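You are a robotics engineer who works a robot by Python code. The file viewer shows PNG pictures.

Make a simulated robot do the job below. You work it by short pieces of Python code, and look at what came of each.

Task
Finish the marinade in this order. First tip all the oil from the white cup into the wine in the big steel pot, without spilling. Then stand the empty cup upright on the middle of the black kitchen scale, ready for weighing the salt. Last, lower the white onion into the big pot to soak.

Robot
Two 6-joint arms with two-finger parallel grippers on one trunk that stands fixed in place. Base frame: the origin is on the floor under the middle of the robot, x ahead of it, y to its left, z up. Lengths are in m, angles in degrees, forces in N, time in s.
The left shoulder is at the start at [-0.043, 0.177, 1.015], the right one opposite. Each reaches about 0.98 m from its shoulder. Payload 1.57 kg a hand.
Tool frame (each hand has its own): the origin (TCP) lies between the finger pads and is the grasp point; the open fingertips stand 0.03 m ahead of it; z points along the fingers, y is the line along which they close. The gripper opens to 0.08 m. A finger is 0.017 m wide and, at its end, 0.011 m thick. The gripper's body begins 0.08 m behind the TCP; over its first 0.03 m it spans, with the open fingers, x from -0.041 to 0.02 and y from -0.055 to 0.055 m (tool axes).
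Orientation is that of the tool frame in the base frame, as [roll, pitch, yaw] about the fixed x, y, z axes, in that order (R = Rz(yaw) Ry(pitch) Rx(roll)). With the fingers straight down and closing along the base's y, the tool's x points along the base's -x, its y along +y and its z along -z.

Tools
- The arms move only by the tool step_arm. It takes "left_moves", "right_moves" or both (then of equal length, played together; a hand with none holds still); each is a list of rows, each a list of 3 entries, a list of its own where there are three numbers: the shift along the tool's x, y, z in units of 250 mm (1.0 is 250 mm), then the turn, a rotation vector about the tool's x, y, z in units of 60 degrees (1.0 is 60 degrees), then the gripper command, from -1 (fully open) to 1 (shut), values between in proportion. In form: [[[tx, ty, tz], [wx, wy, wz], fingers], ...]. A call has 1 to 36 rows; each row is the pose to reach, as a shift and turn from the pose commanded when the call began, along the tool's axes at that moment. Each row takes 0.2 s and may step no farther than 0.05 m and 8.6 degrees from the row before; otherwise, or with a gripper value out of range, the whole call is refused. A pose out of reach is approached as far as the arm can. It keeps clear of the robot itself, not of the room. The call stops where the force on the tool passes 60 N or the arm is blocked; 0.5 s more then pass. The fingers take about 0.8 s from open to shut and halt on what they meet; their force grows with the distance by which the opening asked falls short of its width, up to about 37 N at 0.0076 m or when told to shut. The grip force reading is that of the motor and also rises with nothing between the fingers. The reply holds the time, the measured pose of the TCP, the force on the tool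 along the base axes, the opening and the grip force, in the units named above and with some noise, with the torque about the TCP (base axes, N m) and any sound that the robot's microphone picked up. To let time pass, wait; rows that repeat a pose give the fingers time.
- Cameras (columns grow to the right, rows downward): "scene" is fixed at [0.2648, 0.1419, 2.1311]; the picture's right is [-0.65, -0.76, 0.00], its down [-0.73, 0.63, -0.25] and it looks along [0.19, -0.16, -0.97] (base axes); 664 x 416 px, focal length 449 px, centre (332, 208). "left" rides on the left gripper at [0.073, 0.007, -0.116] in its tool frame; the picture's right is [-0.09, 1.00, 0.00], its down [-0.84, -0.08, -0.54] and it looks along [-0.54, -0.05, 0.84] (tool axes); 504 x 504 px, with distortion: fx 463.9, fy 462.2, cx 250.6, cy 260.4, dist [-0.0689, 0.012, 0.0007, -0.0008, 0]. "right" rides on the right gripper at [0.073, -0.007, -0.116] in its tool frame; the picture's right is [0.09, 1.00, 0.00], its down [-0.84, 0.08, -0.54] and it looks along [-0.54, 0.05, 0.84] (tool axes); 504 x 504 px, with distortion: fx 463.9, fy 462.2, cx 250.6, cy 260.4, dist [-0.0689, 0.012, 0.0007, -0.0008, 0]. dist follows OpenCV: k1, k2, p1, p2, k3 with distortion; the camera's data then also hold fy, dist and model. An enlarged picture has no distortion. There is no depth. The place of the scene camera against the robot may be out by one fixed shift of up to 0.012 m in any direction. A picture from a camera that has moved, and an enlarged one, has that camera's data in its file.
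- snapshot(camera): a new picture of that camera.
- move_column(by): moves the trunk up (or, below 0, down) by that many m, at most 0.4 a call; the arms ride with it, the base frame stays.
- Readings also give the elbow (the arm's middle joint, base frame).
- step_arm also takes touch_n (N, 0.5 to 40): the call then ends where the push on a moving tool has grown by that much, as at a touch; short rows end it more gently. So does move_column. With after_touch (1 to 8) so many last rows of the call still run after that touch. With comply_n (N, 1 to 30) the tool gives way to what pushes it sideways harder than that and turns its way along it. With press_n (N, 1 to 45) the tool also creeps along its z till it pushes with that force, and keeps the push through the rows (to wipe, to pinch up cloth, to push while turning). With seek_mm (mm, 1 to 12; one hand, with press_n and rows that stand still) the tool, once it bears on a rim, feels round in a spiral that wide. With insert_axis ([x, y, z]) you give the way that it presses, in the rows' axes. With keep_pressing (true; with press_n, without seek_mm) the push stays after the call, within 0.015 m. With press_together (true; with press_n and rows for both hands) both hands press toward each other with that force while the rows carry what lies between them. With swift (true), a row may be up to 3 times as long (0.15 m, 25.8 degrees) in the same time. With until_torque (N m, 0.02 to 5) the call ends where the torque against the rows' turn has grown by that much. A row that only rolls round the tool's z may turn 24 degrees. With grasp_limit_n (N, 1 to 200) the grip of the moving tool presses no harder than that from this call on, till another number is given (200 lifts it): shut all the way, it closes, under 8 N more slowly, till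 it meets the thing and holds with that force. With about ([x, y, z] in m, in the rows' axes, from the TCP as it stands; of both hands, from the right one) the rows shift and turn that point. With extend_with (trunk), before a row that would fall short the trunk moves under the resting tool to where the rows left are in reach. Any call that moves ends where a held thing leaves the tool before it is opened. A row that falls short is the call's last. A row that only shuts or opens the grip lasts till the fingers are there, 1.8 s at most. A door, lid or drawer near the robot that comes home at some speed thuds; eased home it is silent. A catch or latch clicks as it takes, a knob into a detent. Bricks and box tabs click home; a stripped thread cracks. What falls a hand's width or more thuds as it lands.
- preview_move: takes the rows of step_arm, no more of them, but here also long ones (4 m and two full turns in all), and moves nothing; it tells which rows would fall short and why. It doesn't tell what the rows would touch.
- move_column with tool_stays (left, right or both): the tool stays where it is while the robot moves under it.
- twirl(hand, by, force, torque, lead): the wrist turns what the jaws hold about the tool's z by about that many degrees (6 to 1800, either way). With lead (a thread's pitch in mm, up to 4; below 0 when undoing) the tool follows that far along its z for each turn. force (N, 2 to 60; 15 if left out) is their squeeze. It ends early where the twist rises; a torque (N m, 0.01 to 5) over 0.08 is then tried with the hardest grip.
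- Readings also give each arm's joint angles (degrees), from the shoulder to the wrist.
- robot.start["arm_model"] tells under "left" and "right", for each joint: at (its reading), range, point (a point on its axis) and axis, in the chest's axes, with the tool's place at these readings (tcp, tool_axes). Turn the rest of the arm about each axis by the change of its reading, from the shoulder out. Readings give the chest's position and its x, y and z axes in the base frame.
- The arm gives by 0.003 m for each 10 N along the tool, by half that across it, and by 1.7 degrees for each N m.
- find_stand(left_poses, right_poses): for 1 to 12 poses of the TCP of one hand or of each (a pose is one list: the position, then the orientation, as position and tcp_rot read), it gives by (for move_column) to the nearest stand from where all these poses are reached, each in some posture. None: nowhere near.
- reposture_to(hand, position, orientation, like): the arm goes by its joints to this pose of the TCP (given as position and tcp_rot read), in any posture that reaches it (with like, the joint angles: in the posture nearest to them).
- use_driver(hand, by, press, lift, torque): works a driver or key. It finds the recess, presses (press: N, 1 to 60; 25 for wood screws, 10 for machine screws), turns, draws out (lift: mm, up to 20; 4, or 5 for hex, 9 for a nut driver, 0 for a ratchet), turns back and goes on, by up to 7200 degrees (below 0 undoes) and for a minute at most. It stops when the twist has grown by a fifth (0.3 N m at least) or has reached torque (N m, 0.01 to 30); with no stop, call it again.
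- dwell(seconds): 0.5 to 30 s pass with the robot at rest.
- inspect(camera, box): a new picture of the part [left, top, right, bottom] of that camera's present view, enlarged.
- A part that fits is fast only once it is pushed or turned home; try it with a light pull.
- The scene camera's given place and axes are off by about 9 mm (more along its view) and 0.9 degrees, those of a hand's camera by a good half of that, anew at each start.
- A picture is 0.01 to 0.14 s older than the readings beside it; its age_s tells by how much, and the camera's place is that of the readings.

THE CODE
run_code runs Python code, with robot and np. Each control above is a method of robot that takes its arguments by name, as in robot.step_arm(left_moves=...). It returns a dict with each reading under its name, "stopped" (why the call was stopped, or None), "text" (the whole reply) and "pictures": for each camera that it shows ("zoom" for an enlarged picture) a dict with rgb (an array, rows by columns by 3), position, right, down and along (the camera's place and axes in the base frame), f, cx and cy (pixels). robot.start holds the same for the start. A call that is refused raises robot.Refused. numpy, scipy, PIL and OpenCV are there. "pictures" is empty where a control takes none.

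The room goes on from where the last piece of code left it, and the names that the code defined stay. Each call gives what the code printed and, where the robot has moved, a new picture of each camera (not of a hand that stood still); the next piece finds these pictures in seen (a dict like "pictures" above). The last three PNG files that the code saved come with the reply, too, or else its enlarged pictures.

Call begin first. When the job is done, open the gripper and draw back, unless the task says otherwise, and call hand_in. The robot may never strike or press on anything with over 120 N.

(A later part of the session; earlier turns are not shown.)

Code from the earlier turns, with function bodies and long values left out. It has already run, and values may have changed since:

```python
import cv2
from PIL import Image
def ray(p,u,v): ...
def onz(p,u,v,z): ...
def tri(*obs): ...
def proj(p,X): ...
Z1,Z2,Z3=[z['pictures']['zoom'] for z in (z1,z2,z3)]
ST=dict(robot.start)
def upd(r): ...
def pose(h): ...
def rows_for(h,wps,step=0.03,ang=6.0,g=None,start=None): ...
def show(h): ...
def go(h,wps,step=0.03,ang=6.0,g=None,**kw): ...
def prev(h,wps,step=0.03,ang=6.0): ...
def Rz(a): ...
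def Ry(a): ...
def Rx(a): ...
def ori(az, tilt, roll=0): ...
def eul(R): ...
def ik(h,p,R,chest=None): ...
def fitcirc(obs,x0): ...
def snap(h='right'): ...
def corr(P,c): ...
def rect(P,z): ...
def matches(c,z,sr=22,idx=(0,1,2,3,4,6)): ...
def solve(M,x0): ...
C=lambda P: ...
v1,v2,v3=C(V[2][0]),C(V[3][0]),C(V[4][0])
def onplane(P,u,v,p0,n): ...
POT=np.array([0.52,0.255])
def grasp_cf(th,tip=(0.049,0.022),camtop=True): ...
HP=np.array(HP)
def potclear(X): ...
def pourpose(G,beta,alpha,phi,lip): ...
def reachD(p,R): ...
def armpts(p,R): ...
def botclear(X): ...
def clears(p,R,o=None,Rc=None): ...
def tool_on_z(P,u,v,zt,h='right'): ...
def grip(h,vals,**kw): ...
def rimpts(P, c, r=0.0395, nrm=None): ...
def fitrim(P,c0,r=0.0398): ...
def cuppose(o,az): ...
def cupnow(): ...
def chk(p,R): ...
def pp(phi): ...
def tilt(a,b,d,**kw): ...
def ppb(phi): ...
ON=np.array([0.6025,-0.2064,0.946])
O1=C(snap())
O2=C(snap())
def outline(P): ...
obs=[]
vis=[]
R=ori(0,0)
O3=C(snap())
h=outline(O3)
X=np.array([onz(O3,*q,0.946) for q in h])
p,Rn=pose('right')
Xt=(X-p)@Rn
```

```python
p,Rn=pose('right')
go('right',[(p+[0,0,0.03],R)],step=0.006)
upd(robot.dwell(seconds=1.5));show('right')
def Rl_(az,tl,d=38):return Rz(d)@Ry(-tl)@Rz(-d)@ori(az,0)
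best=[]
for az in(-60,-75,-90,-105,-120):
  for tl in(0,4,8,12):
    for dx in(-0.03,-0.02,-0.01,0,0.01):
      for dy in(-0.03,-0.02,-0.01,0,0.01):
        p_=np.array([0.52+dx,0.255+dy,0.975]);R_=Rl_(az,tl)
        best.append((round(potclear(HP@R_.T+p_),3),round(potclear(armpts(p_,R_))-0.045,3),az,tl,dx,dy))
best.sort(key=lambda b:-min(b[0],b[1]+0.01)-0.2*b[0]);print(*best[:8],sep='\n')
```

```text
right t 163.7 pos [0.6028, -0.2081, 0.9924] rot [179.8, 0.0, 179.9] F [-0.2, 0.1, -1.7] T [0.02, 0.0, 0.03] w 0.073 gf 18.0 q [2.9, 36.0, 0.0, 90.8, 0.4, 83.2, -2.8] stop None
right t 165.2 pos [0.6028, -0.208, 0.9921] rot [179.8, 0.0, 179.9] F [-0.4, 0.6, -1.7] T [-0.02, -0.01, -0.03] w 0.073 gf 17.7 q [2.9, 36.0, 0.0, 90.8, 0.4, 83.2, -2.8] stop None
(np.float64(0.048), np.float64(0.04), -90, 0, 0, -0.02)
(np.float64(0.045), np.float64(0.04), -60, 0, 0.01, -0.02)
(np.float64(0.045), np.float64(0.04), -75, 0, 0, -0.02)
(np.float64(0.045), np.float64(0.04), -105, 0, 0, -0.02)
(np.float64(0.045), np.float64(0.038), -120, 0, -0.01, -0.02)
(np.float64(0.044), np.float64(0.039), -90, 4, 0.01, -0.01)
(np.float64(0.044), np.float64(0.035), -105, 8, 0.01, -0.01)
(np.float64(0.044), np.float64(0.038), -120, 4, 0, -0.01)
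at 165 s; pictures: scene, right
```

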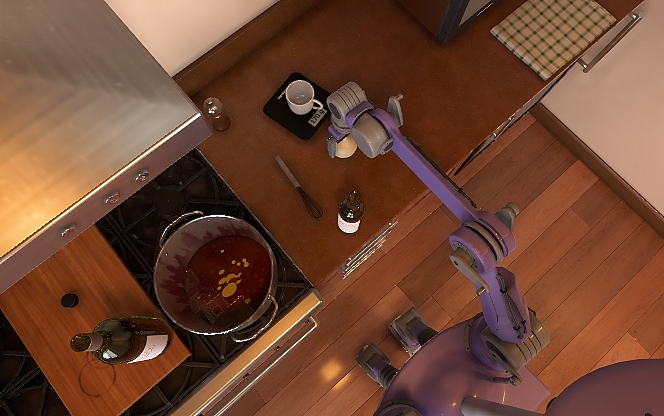

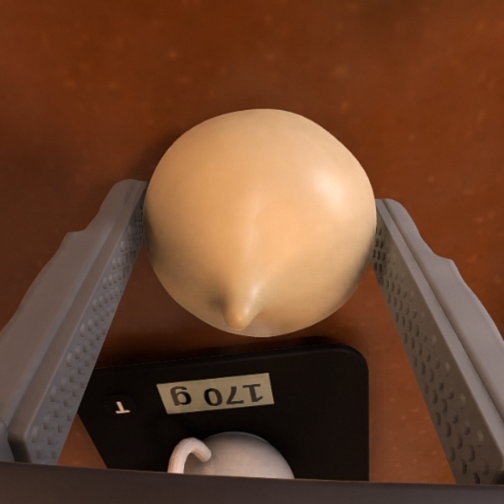

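```python
WP=[(np.array([0.60,-0.21,1.10]),Rl_(-15,5,0)),(np.array([0.585,-0.17,1.22]),Rl_(-45,20,0)),(np.array([0.575,-0.03,1.23]),Rl_(-70,24,13)),(np.array([0.54,0.12,1.22]),Rl_(-85,24,27)),(np.array([0.515,0.23,1.20]),Rl_(-90,24,36))]
DN=[(np.array([0.517,0.235,1.13]),Rl_(-90,16)),(np.array([0.52,0.237,1.07]),Rl_(-90,8)),(np.array([0.52,0.237,1.02]),Rl_(-90,2)),(np.array([0.52,0.237,0.97]),Rl_(-90,1))]
for p_,R_ in WP+DN:print(p_,round(reachD(p_,R_),3),ik('right',p_,R_)[0],np.round(clears(p_,R_),3))
rr=prev('right',WP+DN,step=0.05,ang=8)
if 'every row' in rr['text']:
    go('right',WP[:2],step=0.018,ang=4)
    go('right',WP[2:],step=0.018,ang=4)
    Image.fromarray(snap('left')['rgb'][::-1,::-1]).save('a.png')
```

```text
[ 0.6  -0.21  1.1 ] 0.614 [ 3. 31. 75.  1. 78. 12.] [0.285 0.093]
[ 0.585 -0.17   1.22 ] 0.621 [-1. 21. 61. -0. 63. 46.] [0.27  0.099]
[ 0.575 -0.03   1.23 ] 0.618 [-15.  20.  61.  -3.  59.  85.] [0.177 0.102]
[0.54 0.12 1.22] 0.625 [-30.  24.  62.  -5.  60. 115.] [0.089 0.144]
[0.515 0.23  1.2  ] 0.639 [-39.  32.  62.  -6.  61. 130.] [0.104 0.177]
[0.517 0.235 1.13 ] 0.632 [-38.  36.  70.  -5.  69. 129.] [0.072 0.131]
[0.52  0.237 1.07 ] 0.635 [-38.  43.  75.  -4.  77. 128.] [0.046 0.115]
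[0.52  0.237 1.02 ] 0.636 [-38.  48.  79.  -4.  83. 128.] [0.047 0.108]
[0.52  0.237 0.97 ] 0.623 [-37.  49.  87.  -4.  84. 128.] [0.025 0.107]
every row is in reach
right t 168.7 pos [0.5845, -0.1685, 1.2211] rot [165.6, 14.4, 133.2] F [-0.1, 0.6, -1.1] T [-0.03, -0.01, -0.03] w 0.073 gf 17.7 q [-1.1, 20.8, 0.0, 60.7, -1.0, 63.0, 46.2] stop None
right t 173.9 pos [0.5138, 0.2301, 1.1995] rot [160.3, -14.0, 92.6] F [-0.3, 0.2, -1.8] T [0.0, 0.01, -0.01] w 0.073 gf 17.5 q [-39.1, 31.7, 0.0, 62.0, -5.6, 60.6, 129.5] stop None
at 174 s; pictures: scene, right, a.png
```

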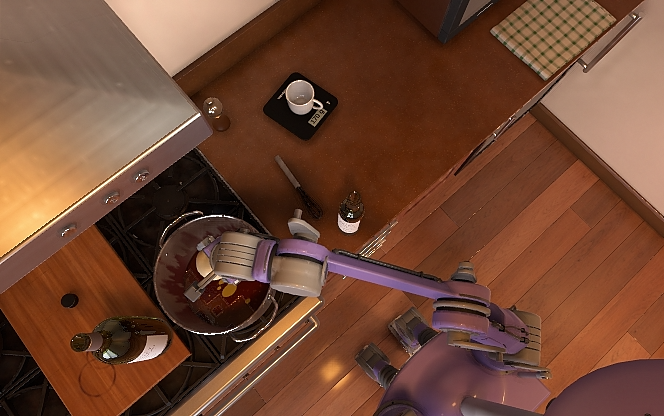

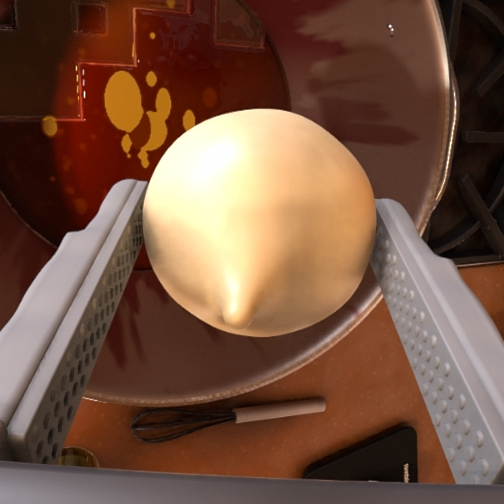

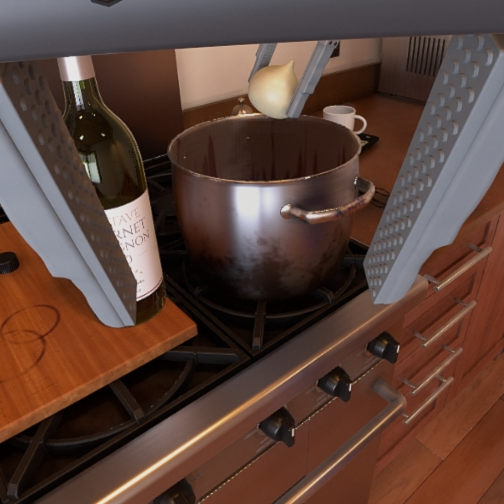

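```python
print(ik('left',[0.16,0.57,1.28],ori(-35,42))[0])
go('left',[([0.16,0.57,1.28],ori(-35,42))],step=0.02,ang=4)
go('right',DN[:2]+[(np.array([0.52,0.237,1.035]),Rl_(-90,3))],step=0.007,ang=2,touch_n=5)
Image.fromarray(robot.inspect(camera='left',box=[100,130,380,410])['pictures']['zoom']['rgb'][::-1,::-1]).save('a.png')
O4=C(snap())
```

```text
[  86.   13.   71.   44.  110. -115.]
left t 175.2 pos [0.1596, 0.5696, 1.2804] rot [-180.0, 42.0, 145.1] F [0.0, 0.3, -0.1] T [-0.03, -0.02, -0.01] w 0.0799 gf 0.0 q [86.3, 13.1, 0.0, 71.4, 44.2, 110.0, -114.6] stop None
right t 182.2 pos [0.5186, 0.235, 1.0349] rot [177.5, -1.4, 89.7] F [-0.5, 0.1, -2.0] T [0.01, -0.04, -0.03] w 0.073 gf 17.9 q [-38.0, 47.3, 0.0, 77.1, -4.6, 81.8, 128.5] stop None
at 182 s; pictures: scene, right, left, a.png
```

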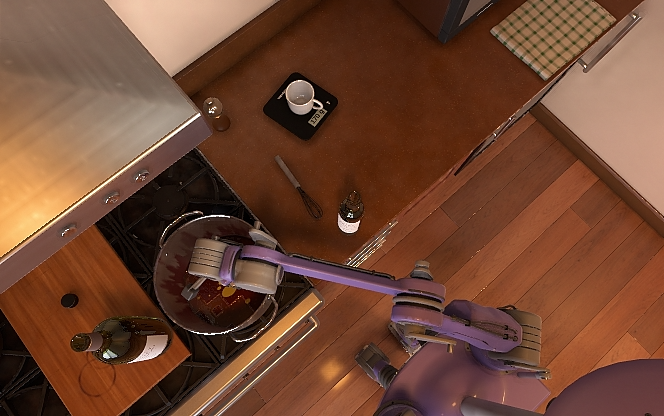

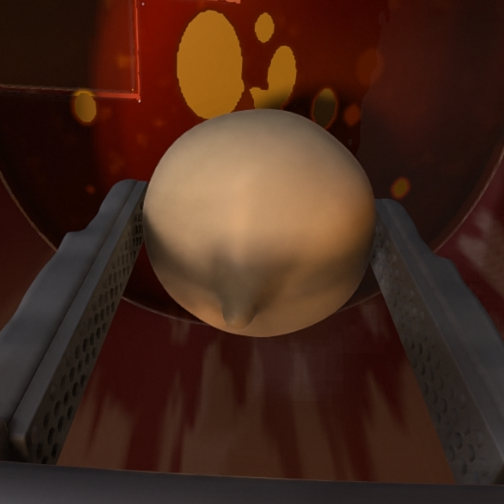

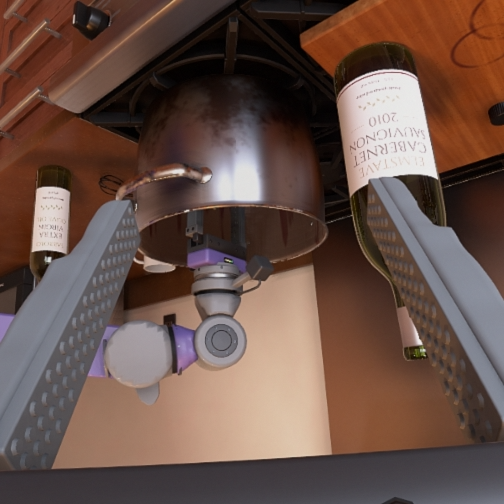

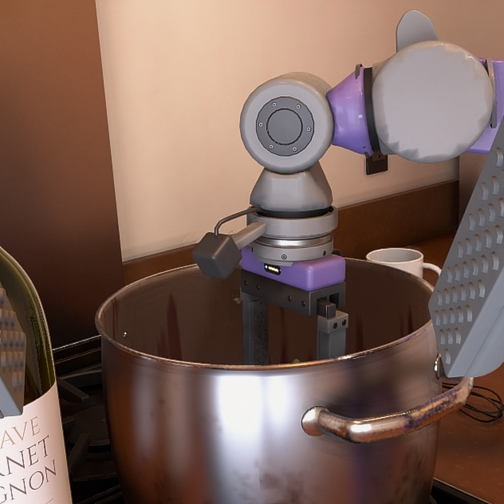

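```python
for z in(0.95,0.96,0.97):print(z,[np.hypot(*(onz(O4,*q,z)[:2]-POT)).round(4) for q in[(0,178),(60,252),(170,315),(380,293),(450,240),(503,165)]])
go('right',[(np.array([0.52,0.237,1.0]),Rl_(-90,1))],step=0.004,ang=2,touch_n=3)
Image.fromarray(snap()['rgb']).save('b.png')
upd(robot.dwell(seconds=1));show('right')
if ST['right_position'][2]<1.003:
    go('right',[(np.array([0.52,0.237,0.962]),Rl_(-90,1))],step=0.0012,ang=2,touch_n=2.5)
    upd(robot.dwell(seconds=1.5));show('right')
Image.fromarray(robot.inspect(camera='left',box=[100,130,380,410])['pictures']['zoom']['rgb'][::-1,::-1]).save('a.png')
```

```text
0.95 [np.float64(0.118), np.float64(0.116), np.float64(0.1154), np.float64(0.1179), np.float64(0.1196), np.float64(0.1212)]
0.96 [np.float64(0.1121), np.float64(0.1092), np.float64(0.1077), np.float64(0.11), np.float64(0.1122), np.float64(0.1144)]
0.97 [np.float64(0.1062), np.float64(0.1025), np.float64(0.1), np.float64(0.102), np.float64(0.1047), np.float64(0.1077)]
right t 184.5 pos [0.5204, 0.2389, 1.001] rot [179.4, -0.9, 90.3] F [0.8, 0.8, -0.8] T [-0.01, 0.04, 0.0] w 0.073 gf 18.0 q [-37.7, 49.3, 0.0, 81.5, -3.9, 83.5, 127.5] stop None
right t 185.8 pos [0.5202, 0.239, 1.0012] rot [179.3, -0.9, 90.3] F [0.1, -0.4, -1.3] T [-0.02, 0.02, -0.01] w 0.073 gf 18.4 q [-37.7, 49.3, 0.0, 81.5, -3.9, 83.5, 127.6] stop None
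right t 189.9 pos [0.5209, 0.2375, 0.9841] rot [179.3, -0.9, 90.3] F [1.0, -0.1, -2.0] T [-0.01, 0.01, -0.03] w 0.0732 gf 18.0 q [-37.5, 48.8, 0.0, 85.0, -3.9, 83.4, 127.4] stop stopped in row 18 (right hand): the force on the tool changed by as much as was asked; the commanded pose now lies on the row's line, as far along as the tool got
right t 191.4 pos [0.521, 0.2376, 0.9841] rot [179.3, -0.9, 90.3] F [-0.4, -0.9, -1.8] T [-0.02, 0.02, -0.04] w 0.0732 gf 18.0 q [-37.5, 48.8, 0.0, 85.0, -3.9, 83.4, 127.4] stop None
at 191 s; pictures: scene, right, b.png, a.png
```

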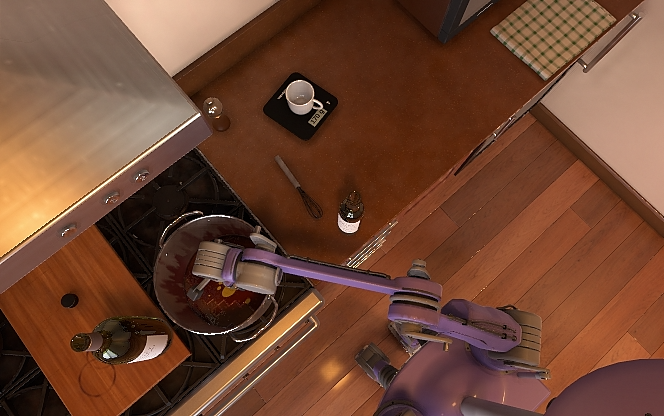

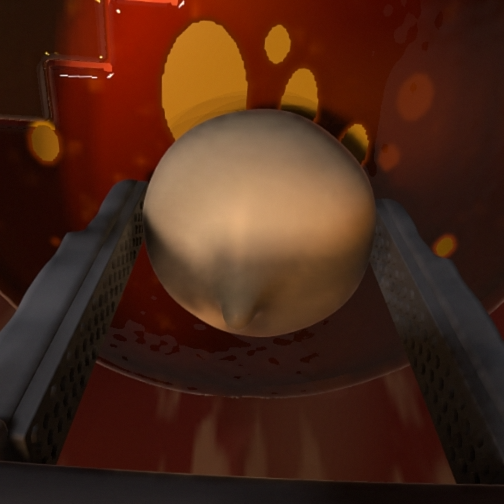

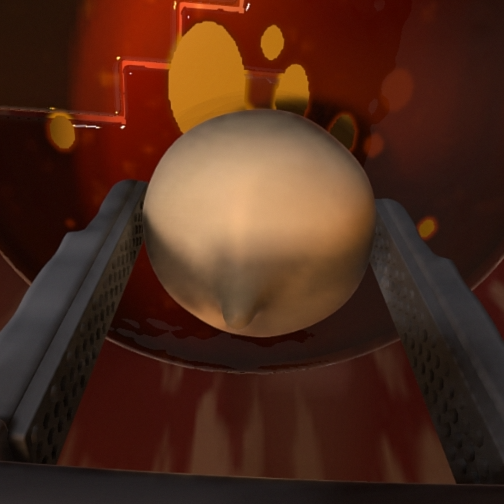

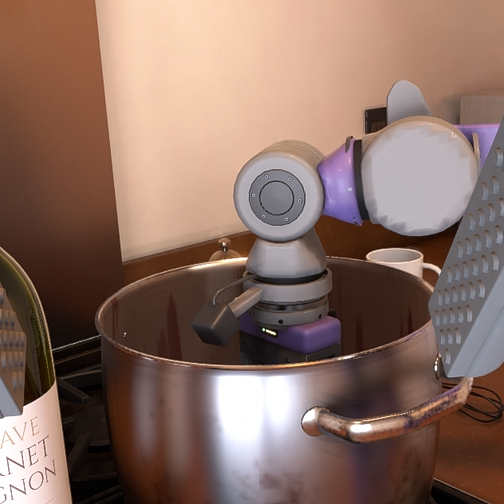

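```python
for i in range(8):
    p,Rn=pose('right')
    rows=[[[0,0,0.0012/0.25],[0,0,0],1.0]]
    upd(robot.step_arm(right_moves=rows));upd(robot.dwell(seconds=1.0))
    print(ST['right_position'],ST['right_ft_force'],ST['right_wrist_torque'],ST['right_gripper_width'])
    if ST['right_ft_force'][2]>-0.2:break
```

```text
[0.521, 0.2375, 0.9836] [0.5, 0.6, 2.1] [0.05, -0.01, 0.02] 0.0732
at 196 s; pictures: scene
```

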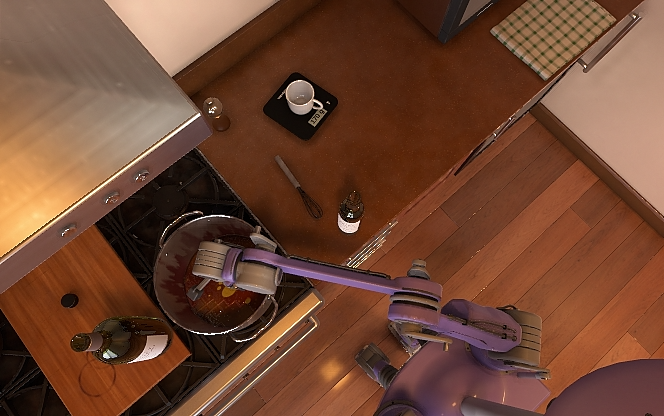

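```python
grip('right',[-1,-1,-1,-1,-1])
upd(robot.dwell(seconds=1.5));show('right')
p,Rn=pose('right')
if ST['right_gripper_width']>0.078:
    go('right',[(p+[0,0,0.05],Rn)],step=0.004)
    upd(robot.dwell(seconds=1.0));show('right')
```

```text
right t 200.0 pos [0.5209, 0.2378, 0.9807] rot [179.5, -0.8, 90.1] F [-0.2, -0.1, 0.0] T [0.01, -0.01, 0.03] w 0.0799 gf 0.1 q [-37.5, 49.1, 0.0, 85.0, -3.9, 83.7, 127.7] stop None
right t 201.6 pos [0.5209, 0.2377, 0.9807] rot [179.5, -0.8, 90.1] F [0.9, 0.3, -0.2] T [0.03, 0.01, 0.0] w 0.0799 gf 0.1 q [-37.5, 49.1, 0.0, 85.0, -3.9, 83.7, 127.7] stop None
right t 204.5 pos [0.5194, 0.2374, 1.0303] rot [179.5, -0.8, 90.1] F [-0.5, -0.8, -0.4] T [-0.01, 0.0, 0.0] w 0.0799 gf 0.0 q [-37.9, 50.5, 0.0, 74.9, -3.9, 83.7, 128.1] stop None
right t 205.6 pos [0.5195, 0.2373, 1.0301] rot [179.5, -0.8, 90.1] F [-1.5, -0.3, 0.9] T [0.01, -0.01, 0.0] w 0.0799 gf 0.1 q [-37.9, 50.5, 0.0, 75.0, -3.9, 83.7, 128.1] stop None
at 206 s; pictures: scene, right
```

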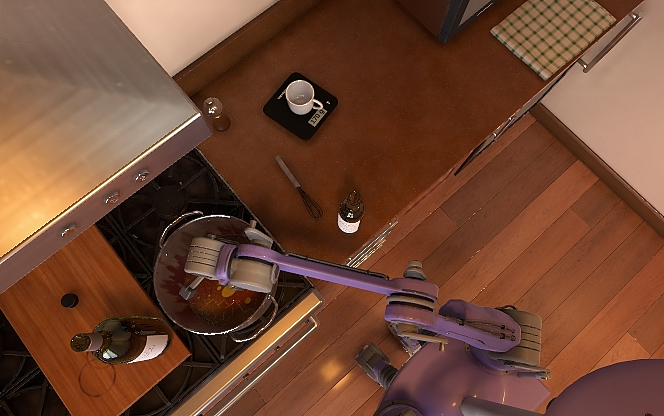

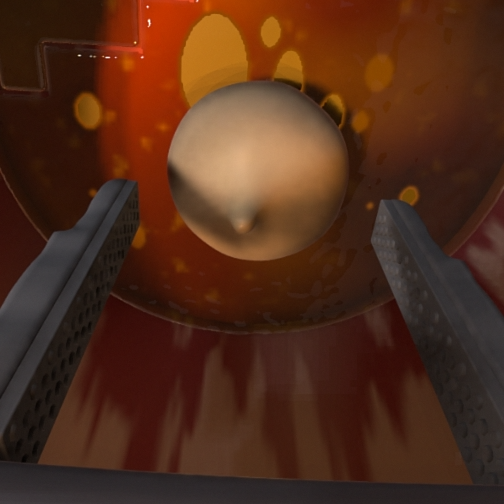

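```python
go('right',[DN[1],DN[0],WP[4]],step=0.012,ang=3)
Image.fromarray(snap()['rgb']).save('c.png')
out=[(np.array([0.42,0.15,1.29]),Rl_(-70,20,30)),(np.array([0.33,-0.02,1.33]),Rl_(-35,8,20)),(np.array([0.29,-0.22,1.34]),ori(0,0))]
for p_,R_ in out:print(round(reachD(p_,R_),3),np.round(clears(p_,R_),3))
rr=prev('right',out,step=0.03,ang=6)
if 'every row' in rr['text']:go('right',out,step=0.025,ang=5)
upd(robot.dwell(seconds=2))
Ze=robot.inspect(camera='scene',box=[130,190,330,350])['pictures']['zoom'];Image.fromarray(Ze['rgb']).save('a.png')
Zf=robot.inspect(camera='scene',box=[250,60,450,260])['pictures']['zoom'];Image.fromarray(np.vstack([Z1['rgb'],Zf['rgb']])).save('b.png')
```

```text
right t 212.1 pos [0.5171, 0.2306, 1.2001] rot [160.1, -13.6, 92.5] F [-0.1, 0.4, -0.3] T [0.01, 0.01, 0.02] w 0.0799 gf 0.1 q [-39.1, 32.8, 0.0, 61.2, -6.1, 60.9, 129.8] stop None
0.629 [0.163 0.204]
0.609 [0.274 0.164]
0.605 [0.424 0.216]
every row is in reach
right t 217.7 pos [0.2888, -0.2194, 1.3413] rot [179.6, -0.2, 179.9] F [0.6, -0.3, -0.1] T [-0.01, -0.01, -0.03] w 0.0799 gf 0.0 q [9.3, -6.4, 0.0, 40.7, 1.4, 83.4, -9.4] stop None
at 220 s; pictures: scene, right, c.png, a.png, b.png
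```

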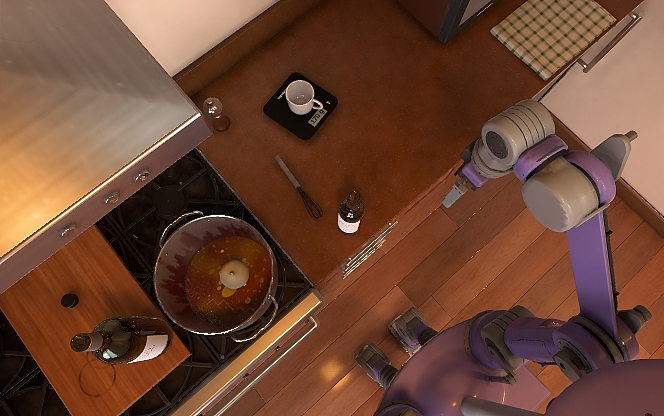

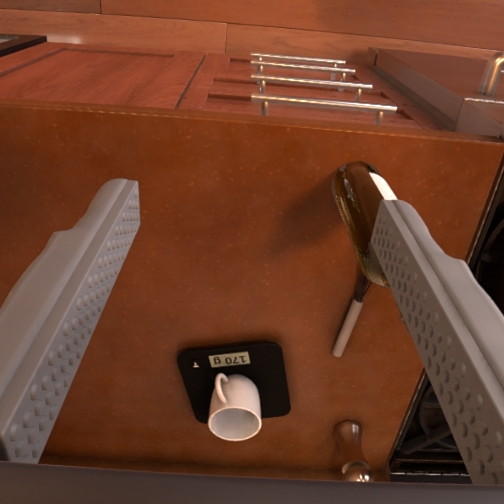

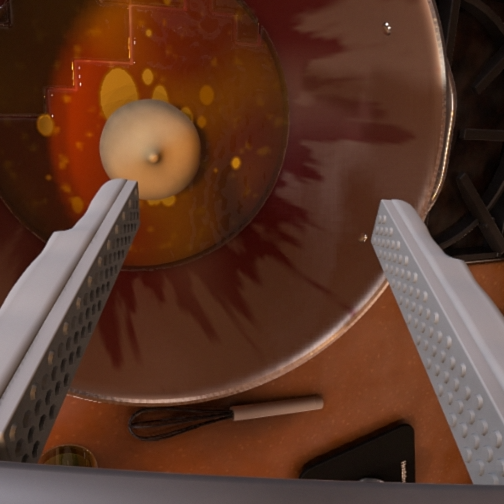

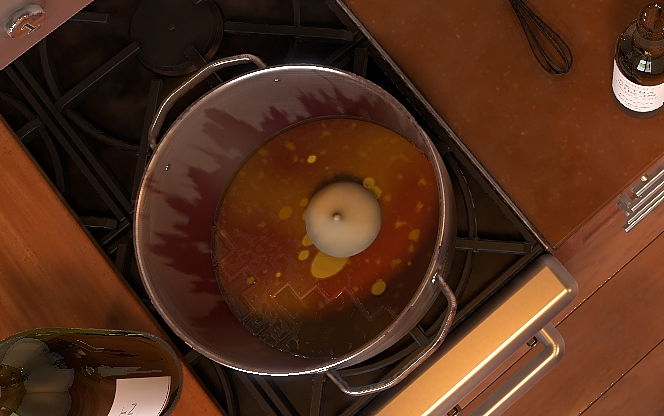

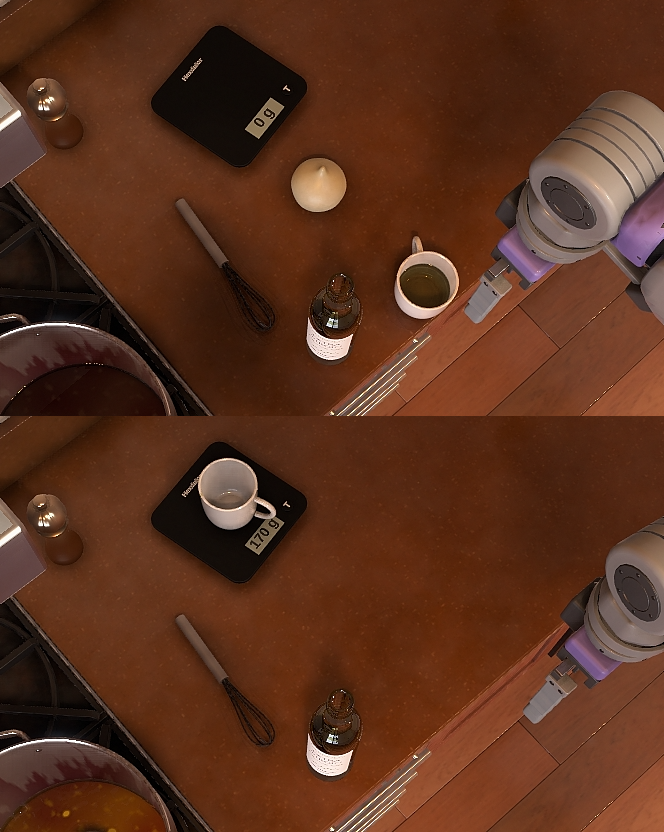

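Request:
hand_in()

```text
Handed in.
```

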